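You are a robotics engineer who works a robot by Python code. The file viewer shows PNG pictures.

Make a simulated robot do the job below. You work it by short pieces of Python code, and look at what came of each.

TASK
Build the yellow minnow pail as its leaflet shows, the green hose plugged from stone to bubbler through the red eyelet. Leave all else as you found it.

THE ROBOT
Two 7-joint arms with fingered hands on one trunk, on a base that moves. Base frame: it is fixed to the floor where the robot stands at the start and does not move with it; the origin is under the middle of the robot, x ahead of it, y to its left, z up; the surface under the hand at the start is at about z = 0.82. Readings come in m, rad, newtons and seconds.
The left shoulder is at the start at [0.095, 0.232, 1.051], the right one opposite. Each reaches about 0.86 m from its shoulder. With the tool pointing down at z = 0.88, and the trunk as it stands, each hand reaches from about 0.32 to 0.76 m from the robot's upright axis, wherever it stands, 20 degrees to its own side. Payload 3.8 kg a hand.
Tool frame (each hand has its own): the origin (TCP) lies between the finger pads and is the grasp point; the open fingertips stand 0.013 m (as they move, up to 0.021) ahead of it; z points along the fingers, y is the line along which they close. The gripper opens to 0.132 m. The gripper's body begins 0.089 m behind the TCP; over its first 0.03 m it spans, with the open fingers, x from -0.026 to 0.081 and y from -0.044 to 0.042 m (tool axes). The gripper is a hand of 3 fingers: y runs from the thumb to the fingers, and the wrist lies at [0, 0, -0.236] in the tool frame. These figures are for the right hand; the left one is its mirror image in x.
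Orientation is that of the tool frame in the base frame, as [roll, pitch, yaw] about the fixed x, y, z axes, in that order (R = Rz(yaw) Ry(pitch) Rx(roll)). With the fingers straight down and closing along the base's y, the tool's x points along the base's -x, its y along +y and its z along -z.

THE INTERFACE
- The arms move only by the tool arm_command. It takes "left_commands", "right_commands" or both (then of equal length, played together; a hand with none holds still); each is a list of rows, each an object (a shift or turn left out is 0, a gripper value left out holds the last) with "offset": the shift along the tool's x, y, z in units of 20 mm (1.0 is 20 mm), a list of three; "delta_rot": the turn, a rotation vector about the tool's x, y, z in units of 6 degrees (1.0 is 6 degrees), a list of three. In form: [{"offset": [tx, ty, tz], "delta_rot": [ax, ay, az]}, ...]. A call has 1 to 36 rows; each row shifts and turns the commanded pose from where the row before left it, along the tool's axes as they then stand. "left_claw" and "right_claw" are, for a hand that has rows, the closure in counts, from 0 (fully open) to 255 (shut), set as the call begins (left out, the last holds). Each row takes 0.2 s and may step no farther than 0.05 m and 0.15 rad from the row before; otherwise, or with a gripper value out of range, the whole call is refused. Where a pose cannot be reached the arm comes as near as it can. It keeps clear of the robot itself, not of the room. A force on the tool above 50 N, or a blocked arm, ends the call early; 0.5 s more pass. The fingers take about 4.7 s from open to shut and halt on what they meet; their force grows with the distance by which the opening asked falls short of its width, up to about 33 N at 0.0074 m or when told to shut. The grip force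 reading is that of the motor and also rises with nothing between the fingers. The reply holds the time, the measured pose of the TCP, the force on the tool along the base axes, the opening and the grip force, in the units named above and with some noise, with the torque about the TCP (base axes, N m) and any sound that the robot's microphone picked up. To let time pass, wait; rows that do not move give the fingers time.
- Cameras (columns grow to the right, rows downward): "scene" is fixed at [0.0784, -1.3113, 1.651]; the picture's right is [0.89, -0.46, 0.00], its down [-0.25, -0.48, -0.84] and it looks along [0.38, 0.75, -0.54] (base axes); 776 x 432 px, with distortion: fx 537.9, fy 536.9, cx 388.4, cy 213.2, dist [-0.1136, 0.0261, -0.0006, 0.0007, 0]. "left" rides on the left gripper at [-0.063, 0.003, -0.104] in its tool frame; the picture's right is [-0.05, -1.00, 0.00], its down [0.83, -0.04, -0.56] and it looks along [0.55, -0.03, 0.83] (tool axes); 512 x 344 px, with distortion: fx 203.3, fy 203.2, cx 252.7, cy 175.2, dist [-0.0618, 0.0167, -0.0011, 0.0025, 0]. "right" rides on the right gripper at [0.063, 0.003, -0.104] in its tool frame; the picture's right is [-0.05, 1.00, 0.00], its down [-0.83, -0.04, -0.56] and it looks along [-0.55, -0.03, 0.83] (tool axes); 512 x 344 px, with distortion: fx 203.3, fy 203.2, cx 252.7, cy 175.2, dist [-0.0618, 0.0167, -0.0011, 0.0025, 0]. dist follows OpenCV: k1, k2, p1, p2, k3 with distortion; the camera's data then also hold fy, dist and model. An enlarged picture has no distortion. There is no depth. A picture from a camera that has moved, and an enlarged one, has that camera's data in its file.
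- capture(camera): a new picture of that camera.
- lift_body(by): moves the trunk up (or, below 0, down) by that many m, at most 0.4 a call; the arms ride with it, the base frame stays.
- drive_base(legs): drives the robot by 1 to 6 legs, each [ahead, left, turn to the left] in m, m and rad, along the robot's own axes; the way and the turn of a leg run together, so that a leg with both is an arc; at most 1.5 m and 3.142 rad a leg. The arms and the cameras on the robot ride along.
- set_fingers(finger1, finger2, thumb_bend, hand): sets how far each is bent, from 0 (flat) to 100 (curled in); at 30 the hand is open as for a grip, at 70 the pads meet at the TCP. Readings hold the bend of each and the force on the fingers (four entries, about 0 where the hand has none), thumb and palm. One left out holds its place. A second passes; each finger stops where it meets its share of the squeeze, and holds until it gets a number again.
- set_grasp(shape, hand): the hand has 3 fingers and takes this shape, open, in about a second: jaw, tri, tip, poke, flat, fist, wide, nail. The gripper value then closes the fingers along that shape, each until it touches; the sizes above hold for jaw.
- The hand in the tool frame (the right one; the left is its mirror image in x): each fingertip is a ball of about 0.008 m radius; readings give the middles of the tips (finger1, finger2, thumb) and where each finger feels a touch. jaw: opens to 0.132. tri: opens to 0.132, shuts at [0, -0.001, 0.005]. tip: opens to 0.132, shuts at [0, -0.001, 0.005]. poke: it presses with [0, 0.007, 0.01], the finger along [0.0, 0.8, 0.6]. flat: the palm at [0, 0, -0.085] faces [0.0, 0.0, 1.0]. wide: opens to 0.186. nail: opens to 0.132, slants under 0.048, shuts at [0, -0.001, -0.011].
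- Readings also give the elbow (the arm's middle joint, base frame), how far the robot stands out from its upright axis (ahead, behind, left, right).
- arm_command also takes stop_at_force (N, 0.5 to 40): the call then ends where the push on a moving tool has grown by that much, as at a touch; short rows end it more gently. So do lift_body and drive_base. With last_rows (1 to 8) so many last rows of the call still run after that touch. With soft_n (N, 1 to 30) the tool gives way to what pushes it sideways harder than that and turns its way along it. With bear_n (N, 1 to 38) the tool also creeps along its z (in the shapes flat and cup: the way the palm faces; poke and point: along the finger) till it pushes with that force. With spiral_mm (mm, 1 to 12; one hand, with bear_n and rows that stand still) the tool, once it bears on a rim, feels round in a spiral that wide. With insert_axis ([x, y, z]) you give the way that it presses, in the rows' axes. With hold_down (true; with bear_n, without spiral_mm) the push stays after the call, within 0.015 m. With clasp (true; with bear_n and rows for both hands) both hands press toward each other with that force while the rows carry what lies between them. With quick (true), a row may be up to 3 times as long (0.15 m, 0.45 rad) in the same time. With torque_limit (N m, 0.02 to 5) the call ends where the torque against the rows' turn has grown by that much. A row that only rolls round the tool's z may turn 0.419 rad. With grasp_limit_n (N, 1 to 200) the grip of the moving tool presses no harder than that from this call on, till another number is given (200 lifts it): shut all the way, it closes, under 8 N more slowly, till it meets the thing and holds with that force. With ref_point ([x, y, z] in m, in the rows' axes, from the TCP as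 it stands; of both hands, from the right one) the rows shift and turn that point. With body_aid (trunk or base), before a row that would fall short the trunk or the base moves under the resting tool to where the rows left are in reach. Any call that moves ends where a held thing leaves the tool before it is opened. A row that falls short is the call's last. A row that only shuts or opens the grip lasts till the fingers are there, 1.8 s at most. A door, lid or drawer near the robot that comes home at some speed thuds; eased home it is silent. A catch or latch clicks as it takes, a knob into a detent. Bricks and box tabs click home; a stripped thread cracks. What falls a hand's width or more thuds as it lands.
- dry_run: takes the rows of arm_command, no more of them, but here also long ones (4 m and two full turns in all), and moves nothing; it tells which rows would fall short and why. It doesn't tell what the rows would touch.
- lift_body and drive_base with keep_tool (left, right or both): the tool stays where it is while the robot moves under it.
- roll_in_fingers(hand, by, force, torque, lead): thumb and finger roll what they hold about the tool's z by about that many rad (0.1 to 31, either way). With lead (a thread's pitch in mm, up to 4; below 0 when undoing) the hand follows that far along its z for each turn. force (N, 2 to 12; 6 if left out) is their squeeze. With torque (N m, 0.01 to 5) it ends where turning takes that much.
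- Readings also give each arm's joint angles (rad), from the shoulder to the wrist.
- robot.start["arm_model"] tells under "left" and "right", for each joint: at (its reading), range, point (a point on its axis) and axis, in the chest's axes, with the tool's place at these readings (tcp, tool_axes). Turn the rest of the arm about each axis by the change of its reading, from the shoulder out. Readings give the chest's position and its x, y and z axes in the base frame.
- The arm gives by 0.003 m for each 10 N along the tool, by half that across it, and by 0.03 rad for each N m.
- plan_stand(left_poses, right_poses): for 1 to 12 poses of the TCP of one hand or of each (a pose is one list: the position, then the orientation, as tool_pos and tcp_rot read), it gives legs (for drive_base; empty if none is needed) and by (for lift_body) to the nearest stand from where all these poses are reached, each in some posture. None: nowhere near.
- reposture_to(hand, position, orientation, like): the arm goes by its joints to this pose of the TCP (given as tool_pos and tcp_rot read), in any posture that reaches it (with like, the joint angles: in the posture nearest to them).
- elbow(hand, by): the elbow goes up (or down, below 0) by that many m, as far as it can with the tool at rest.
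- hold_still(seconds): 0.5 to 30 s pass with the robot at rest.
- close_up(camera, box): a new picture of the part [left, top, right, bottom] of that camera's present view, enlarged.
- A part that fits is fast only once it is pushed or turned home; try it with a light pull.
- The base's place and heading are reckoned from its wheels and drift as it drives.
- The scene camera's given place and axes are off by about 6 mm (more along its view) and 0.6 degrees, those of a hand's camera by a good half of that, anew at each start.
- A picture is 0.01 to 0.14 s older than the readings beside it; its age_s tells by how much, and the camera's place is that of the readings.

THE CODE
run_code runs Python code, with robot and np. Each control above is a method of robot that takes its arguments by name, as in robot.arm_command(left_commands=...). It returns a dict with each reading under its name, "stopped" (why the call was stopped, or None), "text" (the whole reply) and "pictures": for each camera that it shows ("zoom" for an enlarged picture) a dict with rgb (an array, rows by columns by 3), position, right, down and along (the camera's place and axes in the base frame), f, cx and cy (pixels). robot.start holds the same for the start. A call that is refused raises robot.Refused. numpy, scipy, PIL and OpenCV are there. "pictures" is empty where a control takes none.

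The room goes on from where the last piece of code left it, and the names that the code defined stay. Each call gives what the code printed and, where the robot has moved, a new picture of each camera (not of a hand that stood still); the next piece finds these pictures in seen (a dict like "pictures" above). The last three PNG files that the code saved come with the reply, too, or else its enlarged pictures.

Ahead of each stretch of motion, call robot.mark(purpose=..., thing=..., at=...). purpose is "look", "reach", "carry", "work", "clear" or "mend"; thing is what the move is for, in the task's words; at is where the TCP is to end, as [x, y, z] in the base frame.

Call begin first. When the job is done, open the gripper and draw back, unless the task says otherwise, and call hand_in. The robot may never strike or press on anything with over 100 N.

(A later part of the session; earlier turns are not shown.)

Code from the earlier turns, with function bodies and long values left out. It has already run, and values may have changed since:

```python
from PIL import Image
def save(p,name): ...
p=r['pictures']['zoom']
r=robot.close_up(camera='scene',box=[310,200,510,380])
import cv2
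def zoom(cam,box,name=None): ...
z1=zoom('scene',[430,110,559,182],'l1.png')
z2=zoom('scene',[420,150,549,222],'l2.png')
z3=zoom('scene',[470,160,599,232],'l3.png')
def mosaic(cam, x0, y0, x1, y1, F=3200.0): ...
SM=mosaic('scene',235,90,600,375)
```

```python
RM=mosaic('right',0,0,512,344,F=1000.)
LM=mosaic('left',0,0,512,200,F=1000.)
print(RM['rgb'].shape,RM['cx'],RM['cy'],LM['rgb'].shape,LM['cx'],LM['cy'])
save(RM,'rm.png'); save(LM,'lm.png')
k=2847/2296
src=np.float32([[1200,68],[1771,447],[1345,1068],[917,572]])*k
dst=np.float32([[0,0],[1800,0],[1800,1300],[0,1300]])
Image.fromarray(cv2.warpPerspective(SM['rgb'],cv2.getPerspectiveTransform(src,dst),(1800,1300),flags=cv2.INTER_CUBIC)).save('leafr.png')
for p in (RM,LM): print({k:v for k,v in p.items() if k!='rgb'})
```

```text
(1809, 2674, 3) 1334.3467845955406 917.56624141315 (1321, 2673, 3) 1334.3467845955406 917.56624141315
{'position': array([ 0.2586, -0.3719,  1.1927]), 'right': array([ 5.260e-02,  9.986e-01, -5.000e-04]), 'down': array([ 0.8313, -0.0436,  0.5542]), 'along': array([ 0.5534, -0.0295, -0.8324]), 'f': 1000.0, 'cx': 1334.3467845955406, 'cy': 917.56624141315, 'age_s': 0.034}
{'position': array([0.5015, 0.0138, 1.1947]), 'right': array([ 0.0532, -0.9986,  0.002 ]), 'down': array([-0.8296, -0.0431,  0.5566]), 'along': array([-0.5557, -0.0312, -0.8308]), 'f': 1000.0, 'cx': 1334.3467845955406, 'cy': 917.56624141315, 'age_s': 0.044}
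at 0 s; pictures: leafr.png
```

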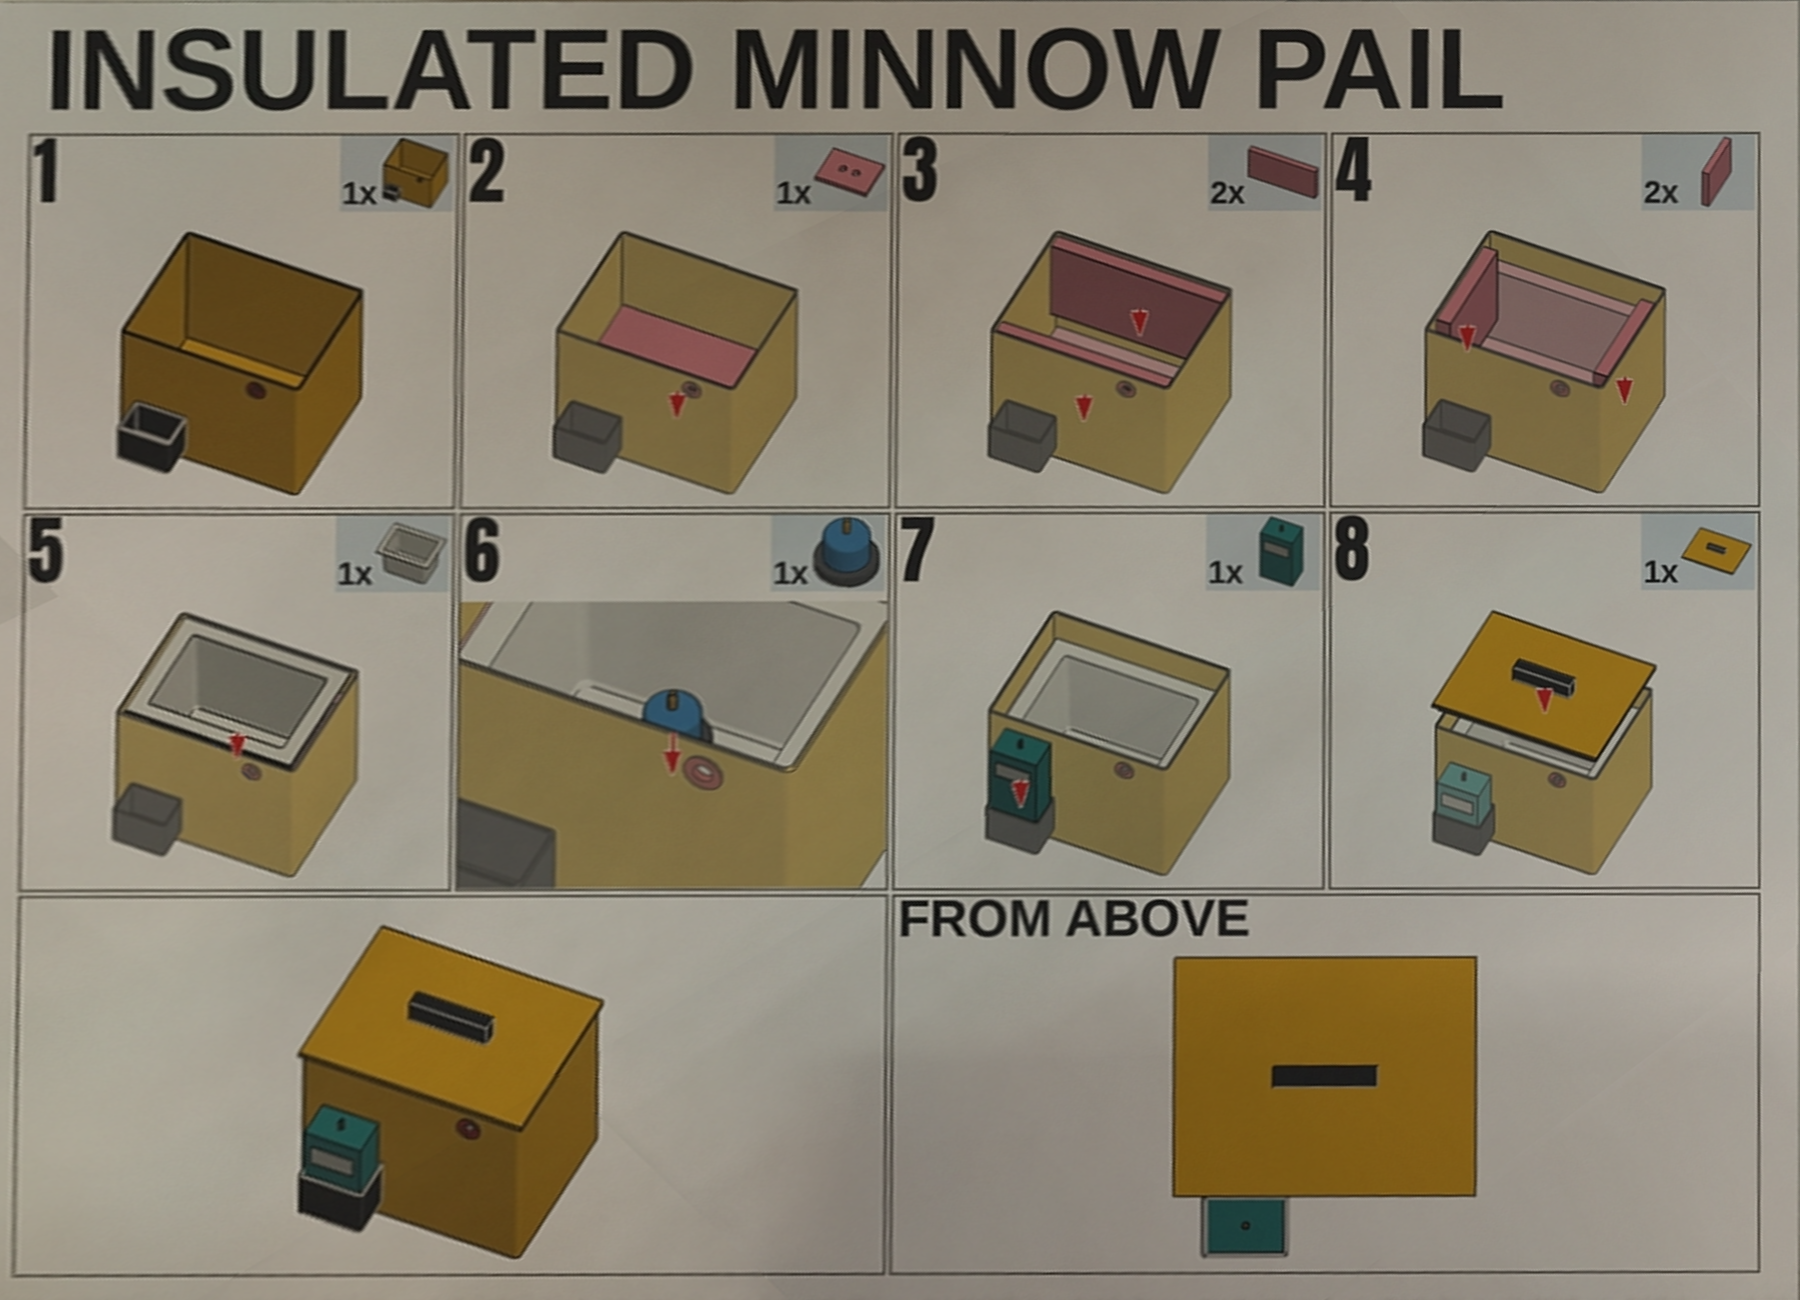

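View /workdir/runs/start0/leafr.png

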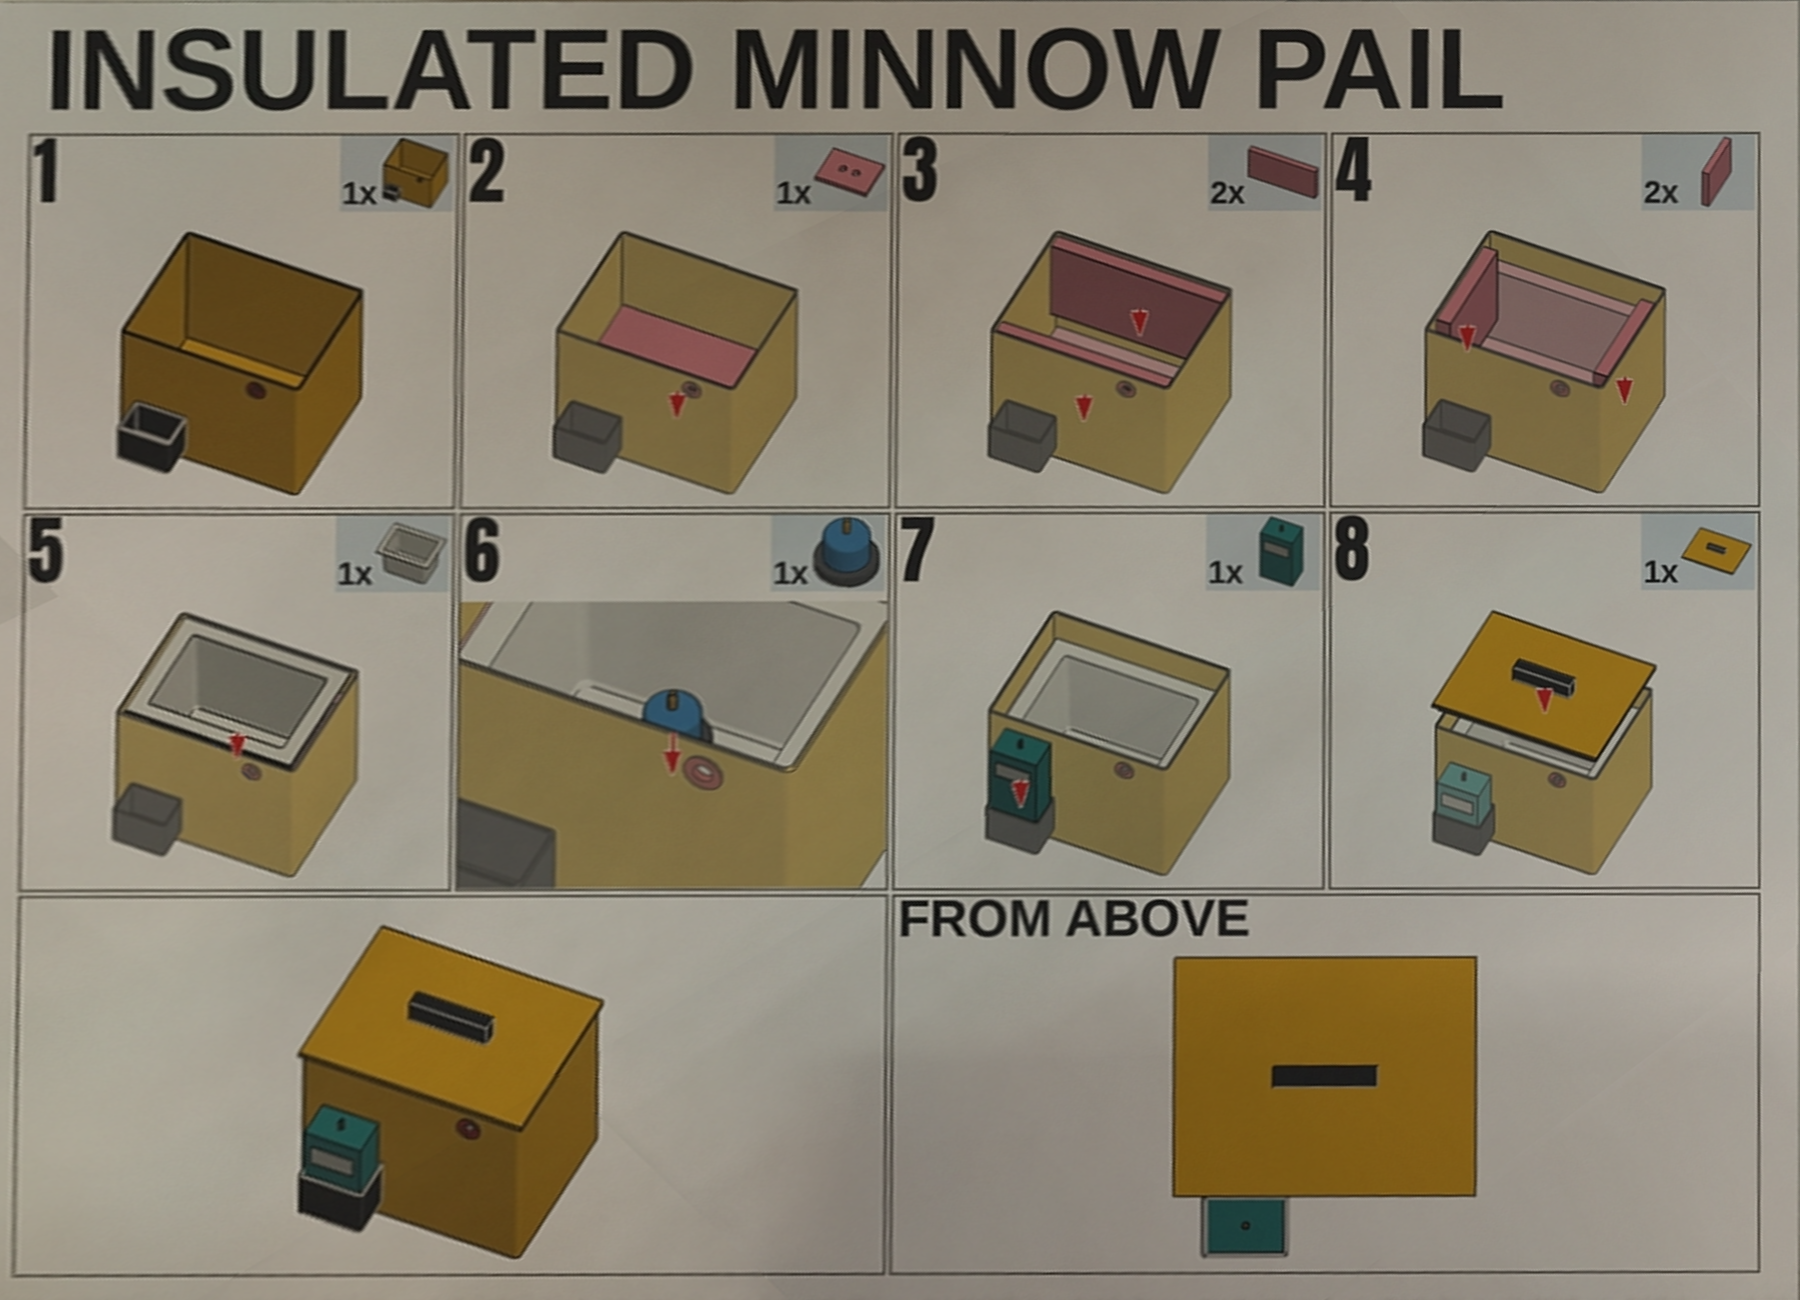

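View /workdir/runs/start0/rm.png

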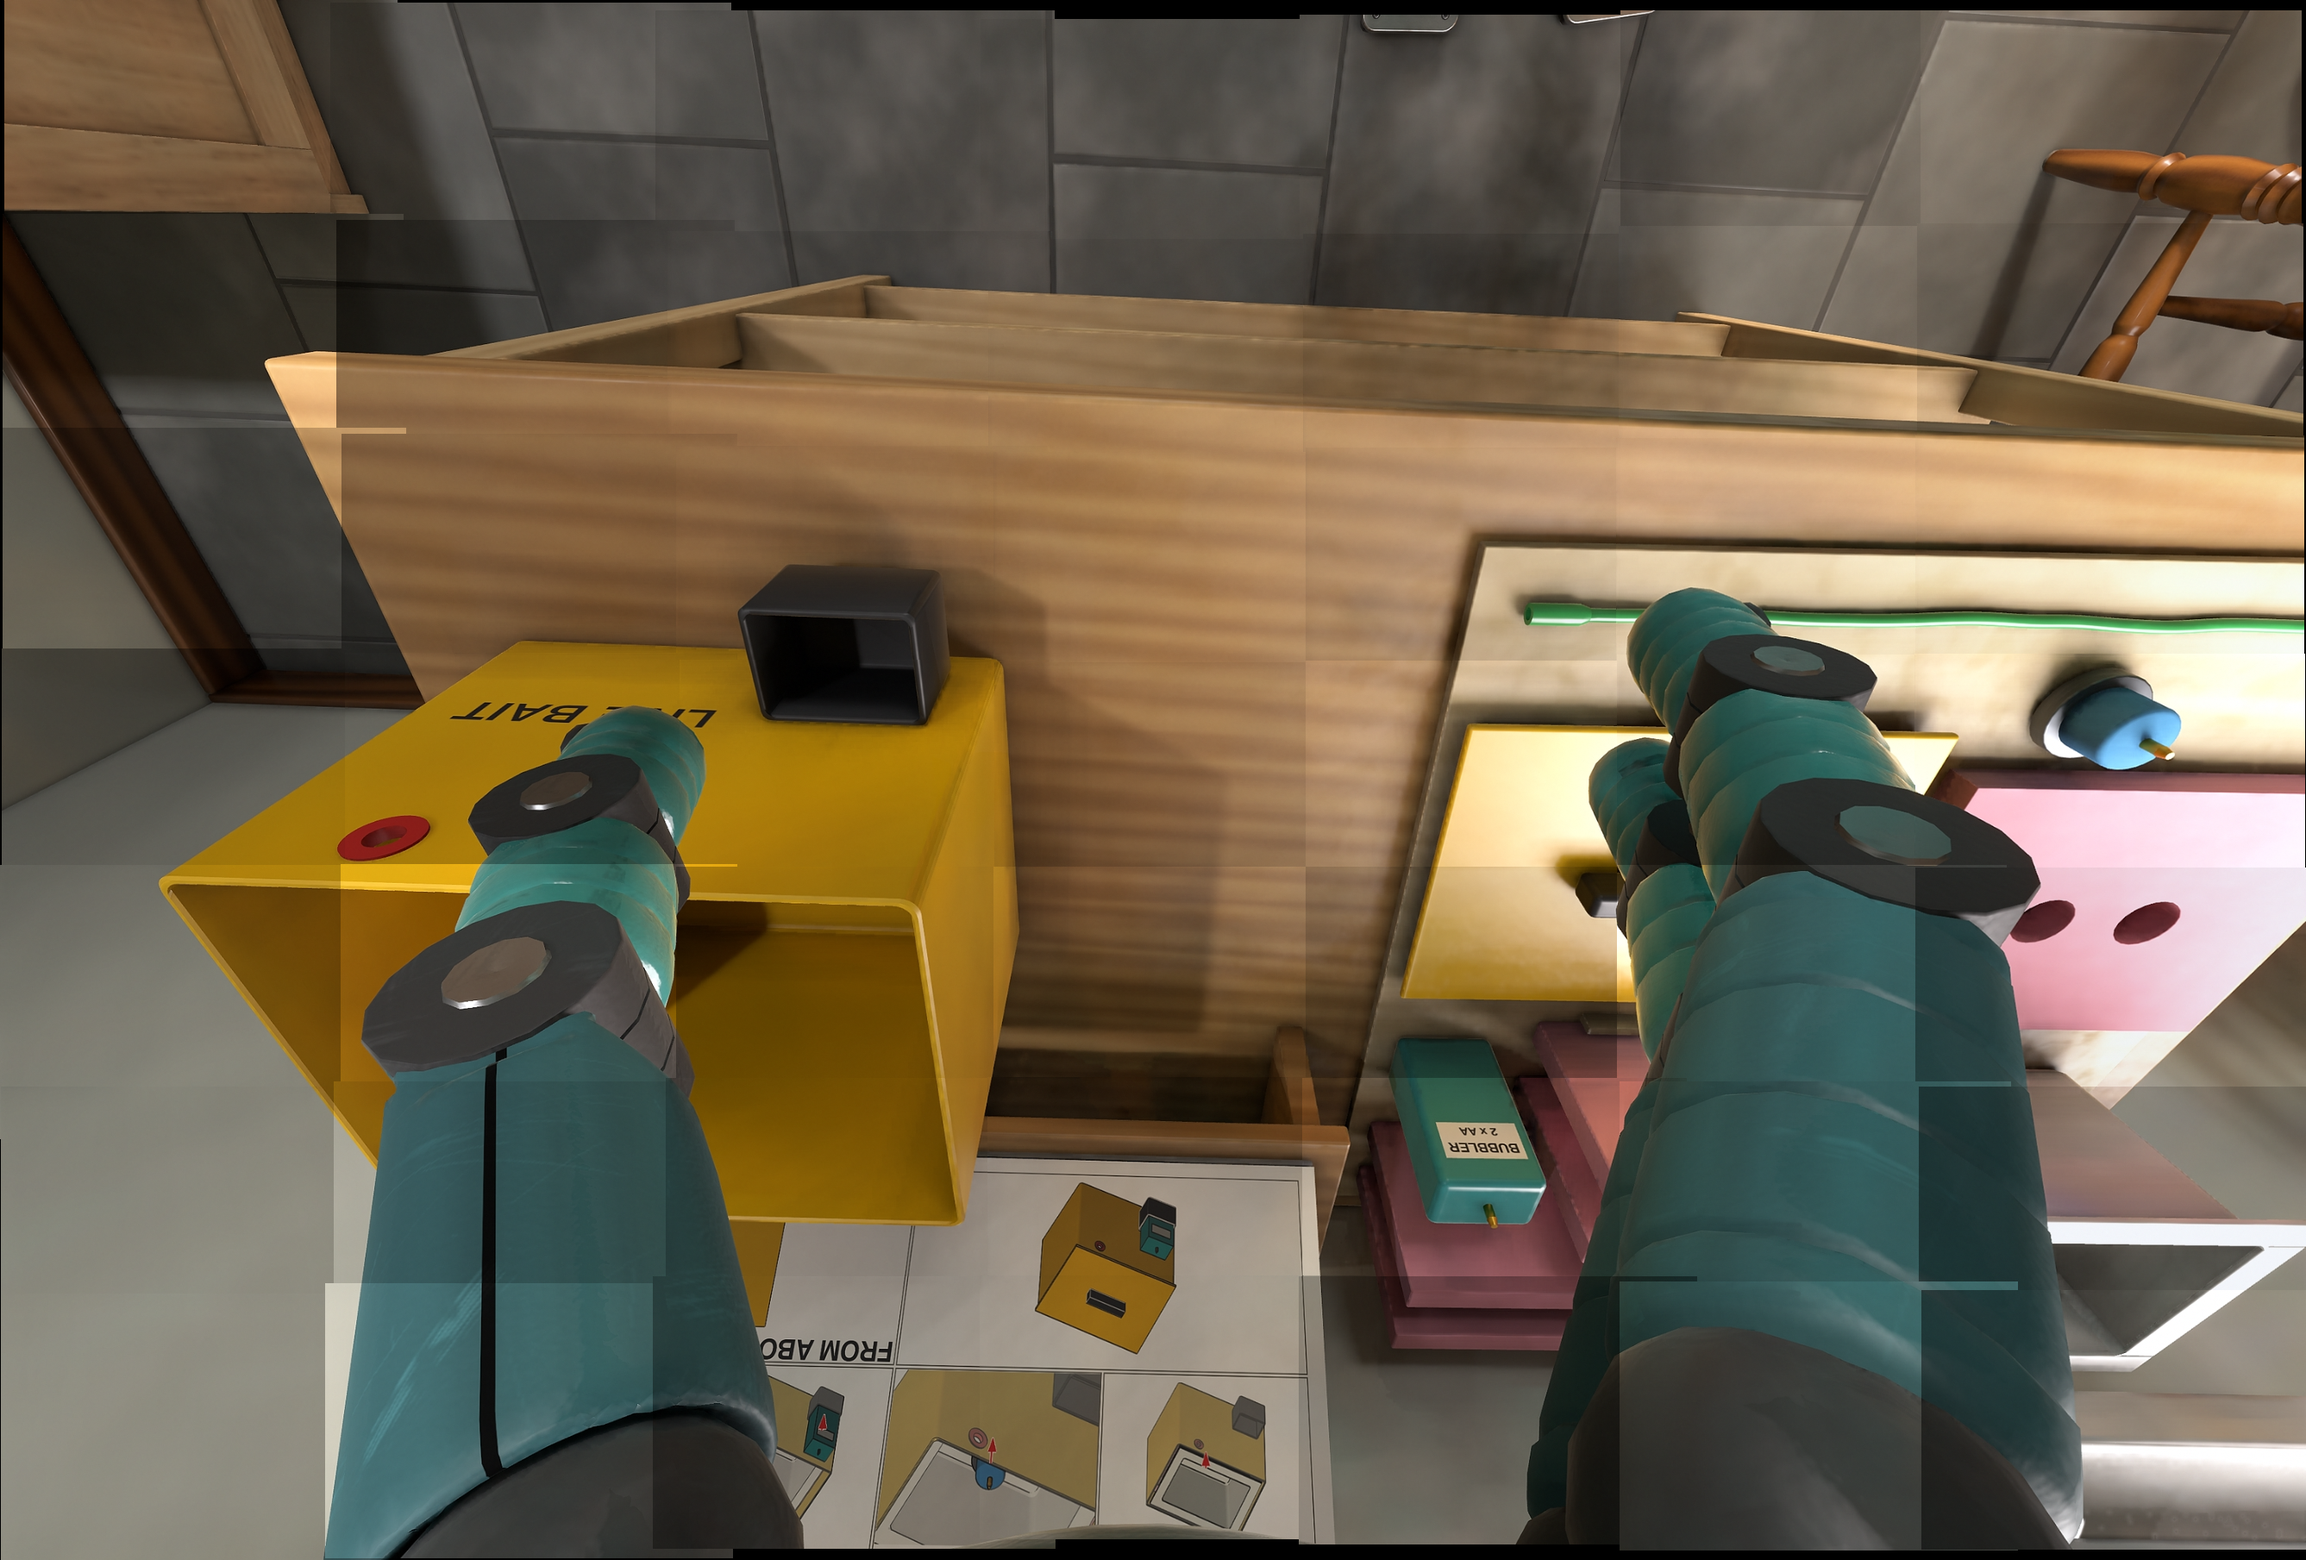

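View /workdir/runs/start0/lm.png

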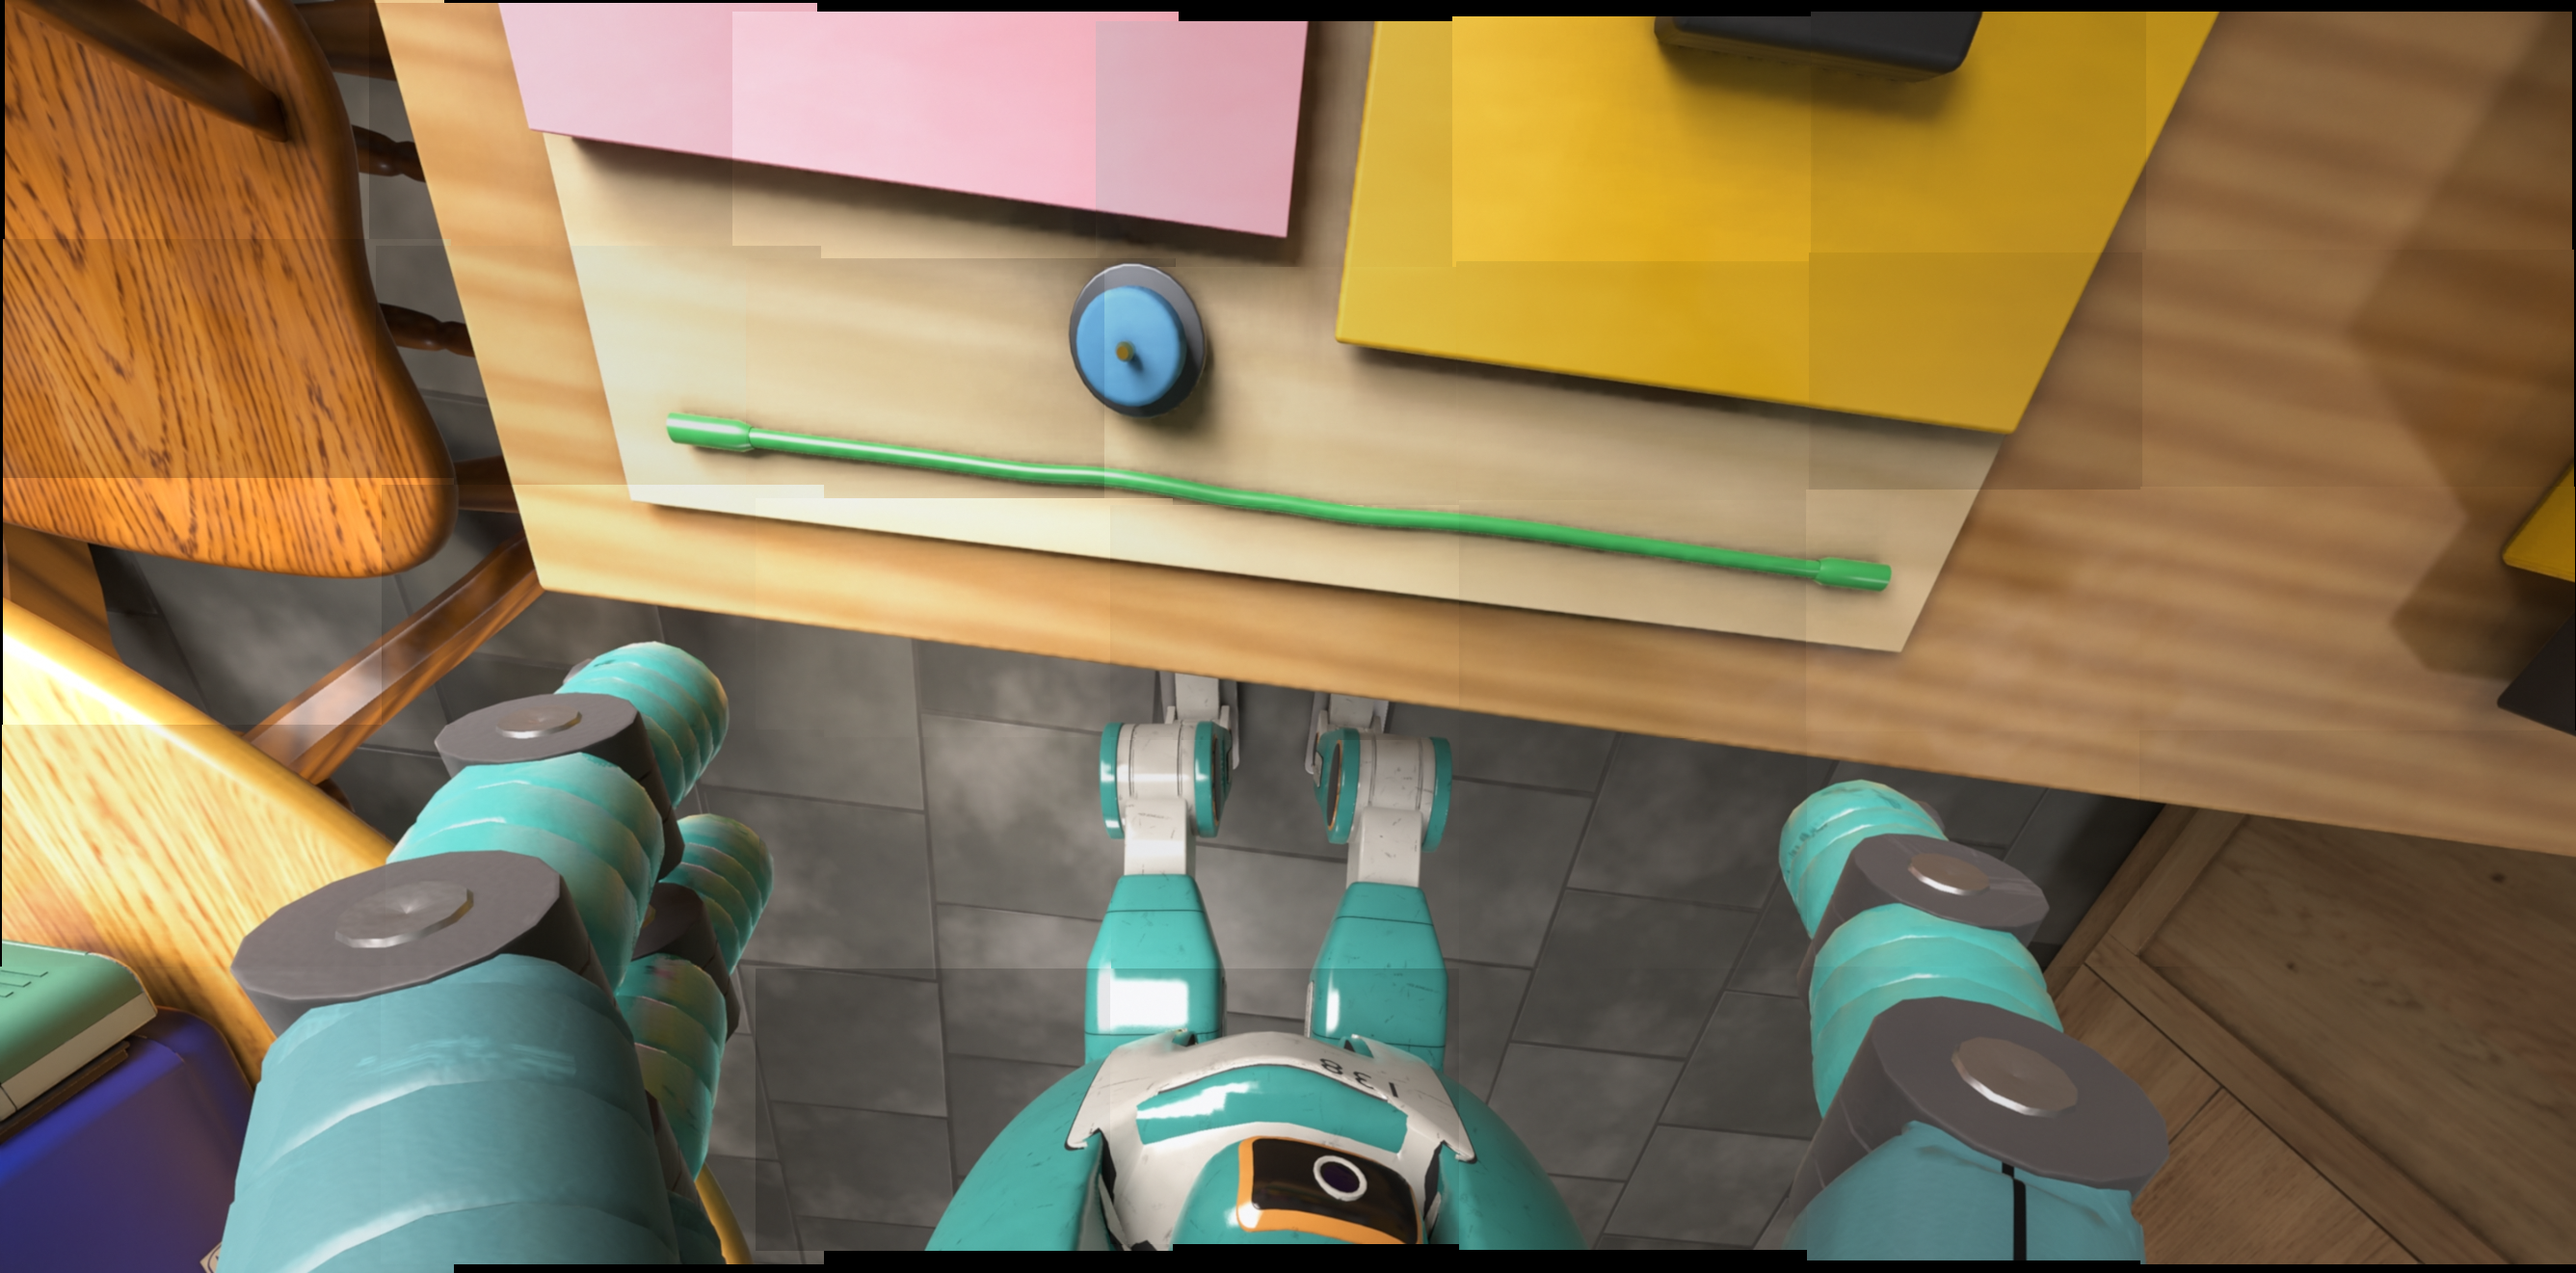

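```python
from scipy.spatial.transform import Rotation as Rot
from scipy.optimize import least_squares
np.set_printoptions(precision=4,suppress=True,linewidth=160)
def camR(p):
    R=np.array([p['right'],p['down'],p['along']],float).T
    u,s,vt=np.linalg.svd(R); return u@vt
CORR={'scene':np.zeros(6),'right':np.zeros(6),'left':np.zeros(6)}
def campose(p,c=None):
    if c is None: c=CORR[p['cam']]
    R=camR(p); return np.array(p['position'])+R@c[:3], R@Rot.from_rotvec(c[3:]).as_matrix()
def proj(p,X,c=None):
    o,R=campose(p,c); q=(np.asarray(X,float)-o)@R
    return np.stack([p['f']*q[...,0]/q[...,2]+p['cx'],p['f']*q[...,1]/q[...,2]+p['cy']],-1)
def ray(p,uv):
    o,R=campose(p); d=R@np.array([(uv[0]-p['cx'])/p['f'],(uv[1]-p['cy'])/p['f'],1]); return o,d/np.linalg.norm(d)
def onz(p,uv,z):
    o,d=ray(p,uv); return o+d*(z-o[2])/d[2]
def onplane(p,uv,P,n):
    o,d=ray(p,uv); return o+d*((np.array(P)-o)@n)/(d@n)
def tri(*obs):
    A=np.zeros((3,3));b=np.zeros(3)
    for p,uv in obs:
        o,d=ray(p,uv); M=np.eye(3)-np.outer(d,d); A+=M;b+=M@o
    X=np.linalg.solve(A,b)
    return X,[round(float(np.linalg.norm(np.cross(X-ray(p,uv)[0],ray(p,uv)[1]))),4) for p,uv in obs]
SM['cam']='scene';RM['cam']='right';LM['cam']='left'
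ks,kr,kl=2847/2296,2674/2324,2673/2576
S=dict(pFL=(570,715),pFR=(768,1037),pBR=(1169,917),pBL=(922,634),pbFR=(765,1353),pbBR=(1136,1236),eye=(709,996),kOL=(491,955),kIL=(591,930),kIR=(637,1014),kOR=(537,1044),tFR=(341,793),tFL=(145,400),hR=(377,745),lFL=(360,527),lFR=(481,727),lBR=(781,654),lBL=(634,468),fFL=(298,352),fFR=(390,498),fBR=(643,443),fBL=(531,307),h1=(451,377),h2=(478,414),bn=(861,449),TFR=(543,1562),TFL=(74,392))
Rr=dict(pFR=(160,886),pFL=(927,908),pBL=(972,1234),pbFR=(523,647),pbFL=(1008,664),eye=(387,844),kOR=(744,615),kOL=(924,622),kIL=(936,731),kIR=(769,726),tFR=(1495,548),hR=(1540,618),lFR=(1479,732),lFL=(1974,740),lBR=(1413,1005),fFR=(1993,794),h2=(2058,928),h1=(2163,930),sn=(2186,760),bn=(1505,1233),TFR=(268,362))
Ll=dict(tFL=(631,499),tFR=(1901,652),hL=(668,427),hR=(1890,578),lFL=(1337,341),lFR=(2014,432),fFL=(529,127),fFR=(1287,237),sn=(1124,351),TFL=(541,588))
OBS=[]
for D,p,k in((S,SM,ks),(Rr,RM,kr),(Ll,LM,kl)):
    for n,uv in D.items(): OBS.append((n,p,np.array(uv)*k))
names=[n for n in sorted(set(o[0] for o in OBS)) if sum(o[0]==n for o in OBS)>1]
for n in names: print(n,*tri(*[(o[1],o[2]) for o in OBS if o[0]==n]))
def bundle(OBS,extra=None,sig=0.0008):
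    names=[n for n in sorted(set(o[0] for o in OBS)) if sum(o[0]==n for o in OBS)>1]
    X0={n:tri(*[(o[1],o[2]) for o in OBS if o[0]==n])[0] for n in names}
    cams=['scene','right','left']
    def un(x): return {c:x[6*i:6*i+6] for i,c in enumerate(cams)},{n:x[18+3*i:21+3*i] for i,n in enumerate(names)}
    def res(x):
        C,X=un(x); r=[]
        for o in OBS:
            n,p,uv=o[:3]
            if n in X:
                dist=np.linalg.norm(X0[n]-p['position'])
                r+=list((proj(p,X[n],C[p['cam']])-uv)/p['f']*dist/(o[3] if len(o)>3 else sig))
        r+=list(C['scene']/[.004,.004,.008,.007,.007,.007])
        for c in('right','left'): r+=list(C[c]/[.002,.002,.004,.004,.004,.004])
        if extra: r+=list(extra(C,X))
        return np.array(r)
    s=least_squares(res,np.concatenate([CORR[c] for c in cams]+[X0[n] for n in names]),loss='soft_l1',f_scale=2)
    return un(s.x)+(s,)
C,X,s=bundle(OBS); print(C,s.cost)
CORR.update(C)
for n in names: print(n,*tri(*[(o[1],o[2]) for o in OBS if o[0]==n]))
```

```text
TFL [0.3767 0.2888 0.829 ] [0.0003, 0.0003]
TFR [ 0.2889 -0.7167  0.8229] [0.0027, 0.0027]
bn [ 0.7045 -0.2157  0.9468] [0.0035, 0.0035]
eye [ 0.4094 -0.619   0.9784] [0.003, 0.003]
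fFL [0.5161 0.2232 0.8567] [0.0001, 0.0001]
fFR [0.5034 0.0113 0.8526] [0.0025, 0.0037, 0.0022]
h1 [0.5875 0.1233 0.8638] [0.0028, 0.0028]
h2 [0.5854 0.0717 0.8617] [0.0026, 0.0026]
hR [ 0.4105 -0.2142  0.8404] [0.0025, 0.0027, 0.0013]
kIL [ 0.4232 -0.4683  0.8958] [0.0026, 0.0026]
kIR [ 0.4166 -0.5319  0.898 ] [0.0027, 0.0027]
kOL [ 0.3769 -0.4636  0.8964] [0.0017, 0.0017]
kOR [ 0.3714 -0.5277  0.8967] [0.0023, 0.0023]
lBR [ 0.6372 -0.2479  0.8503] [0.0024, 0.0024]
lFL [ 0.477  -0.0058  0.8476] [0.0029, 0.0038, 0.0019]
lFR [ 0.4623 -0.2333  0.8463] [0.0036, 0.0035, 0.0024]
pBL [ 0.5961 -0.4646  1.0011] [0.0029, 0.0029]
pFL [ 0.4258 -0.4486  1.0005] [0.0034, 0.0034]
pFR [ 0.4079 -0.6708  0.9984] [0.0037, 0.0037]
pbFR [ 0.4078 -0.6695  0.8273] [0.0029, 0.0029]
sn [0.4732 0.0581 0.8737] [0.0017, 0.0017]
tFL [0.413  0.2392 0.8375] [0.0004, 0.0004]
tFR [ 0.3813 -0.2355  0.8325] [0.0025, 0.0026, 0.0018]
{'scene': array([-0.0023,  0.003 , -0.0021, -0.0021,  0.0012,  0.0028]), 'right': array([ 0.0005,  0.0008, -0.0009,  0.0023,  0.0023, -0.0045]), 'left': array([ 0.0003, -0.0002,  0.0001,  0.0014,  0.001 ,  0.0014])} 8.242077013341163
TFL [0.3759 0.2921 0.8221] [0.0003, 0.0003]
TFR [ 0.2877 -0.7196  0.8199] [0.0, 0.0]
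bn [ 0.7066 -0.2127  0.9415] [0.0002, 0.0002]
eye [ 0.4092 -0.6208  0.9756] [0.0001, 0.0001]
fFL [0.5169 0.2274 0.8484] [0.0002, 0.0002]
fFR [0.5028 0.0119 0.8492] [0.0004, 0.0006, 0.0003]
h1 [0.5934 0.1394 0.8516] [0.0, 0.0]
h2 [0.5907 0.0855 0.8502] [0.0, 0.0]
hR [ 0.4096 -0.2148  0.8377] [0.0003, 0.0005, 0.0007]
kIL [ 0.4234 -0.4687  0.8911] [0.0, 0.0]
kIR [ 0.4165 -0.533   0.8939] [0.0, 0.0]
kOL [ 0.3767 -0.4642  0.8916] [0.0006, 0.0006]
kOR [ 0.371  -0.5291  0.8926] [0.0002, 0.0002]
lBR [ 0.6396 -0.2446  0.8435] [0.0005, 0.0005]
lFL [ 0.4761 -0.0054  0.8444] [0.0003, 0.0003, 0.0002]
lFR [ 0.4617 -0.2339  0.8436] [0.0007, 0.0005, 0.0005]
pBL [ 0.597  -0.4641  0.9975] [0.0004, 0.0004]
pFL [ 0.4261 -0.4489  0.9969] [0.0007, 0.0007]
pFR [ 0.4077 -0.6727  0.996 ] [0.0005, 0.0005]
pbFR [ 0.4074 -0.6715  0.8235] [0.0001, 0.0001]
sn [0.4721 0.0584 0.8739] [0.0003, 0.0003]
tFL [0.4125 0.2423 0.8303] [0.0001, 0.0001]
tFR [ 0.3803 -0.2361  0.8297] [0.0003, 0.0002, 0.0002]
at 0 s; pictures: none, as the robot has not moved
```

```python
def crop(p,box,name,scale=None,pts=None,lines=None,step=None,gamma=1.0):
    x0,y0,x1,y1=[int(v) for v in box]
    if scale is None: scale=min(1300/(x1-x0),1000/(y1-y0))
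    M=np.array([[scale,0,-x0*scale],[0,scale,-y0*scale]],float)
    im=cv2.warpAffine(p['rgb'],M,(int((x1-x0)*scale),int((y1-y0)*scale)),flags=cv2.INTER_CUBIC)
    if gamma!=1: im=(255*(im/255.)**gamma).astype(np.uint8)
    im=np.ascontiguousarray(im)
    if step is None: step=50 if (x1-x0)>250 else 20
    if (x1-x0)>1000: step=100
    for x in range((x0//step+1)*step,x1,step):
        X=int(round((x-x0)*scale)); cv2.line(im,(X,0),(X,8),(0,255,255),1); cv2.putText(im,str(x),(X-14,20),0,0.38,(0,255,255),1)
    for y in range((y0//step+1)*step,y1,step):
        Y=int(round((y-y0)*scale)); cv2.line(im,(0,Y),(8,Y),(0,255,255),1); cv2.putText(im,str(y),(10,Y+4),0,0.38,(0,255,255),1)
    f=lambda P: tuple(np.round((proj(p,P)-[x0,y0])*scale*16).astype(int).tolist())
    for P in (pts if pts is not None else []): cv2.circle(im,f(P),3*16,(255,0,255),1,cv2.LINE_AA,4)
    for L in (lines or []):
        for a,b in zip(L[:-1],L[1:]): cv2.line(im,f(a),f(b),(0,0,255),1,cv2.LINE_AA,4)
    Image.fromarray(im).save(name); print(name,'origin',x0,y0,'scale',scale)
crop(SM,[680,140,1330,810],'a.png',scale=2)
crop(SM,[350,360,1000,960],'b.png',scale=2)
```

```text
a.png origin 680 140 scale 2
b.png origin 350 360 scale 2
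at 0 s; pictures: a.png, b.png
```

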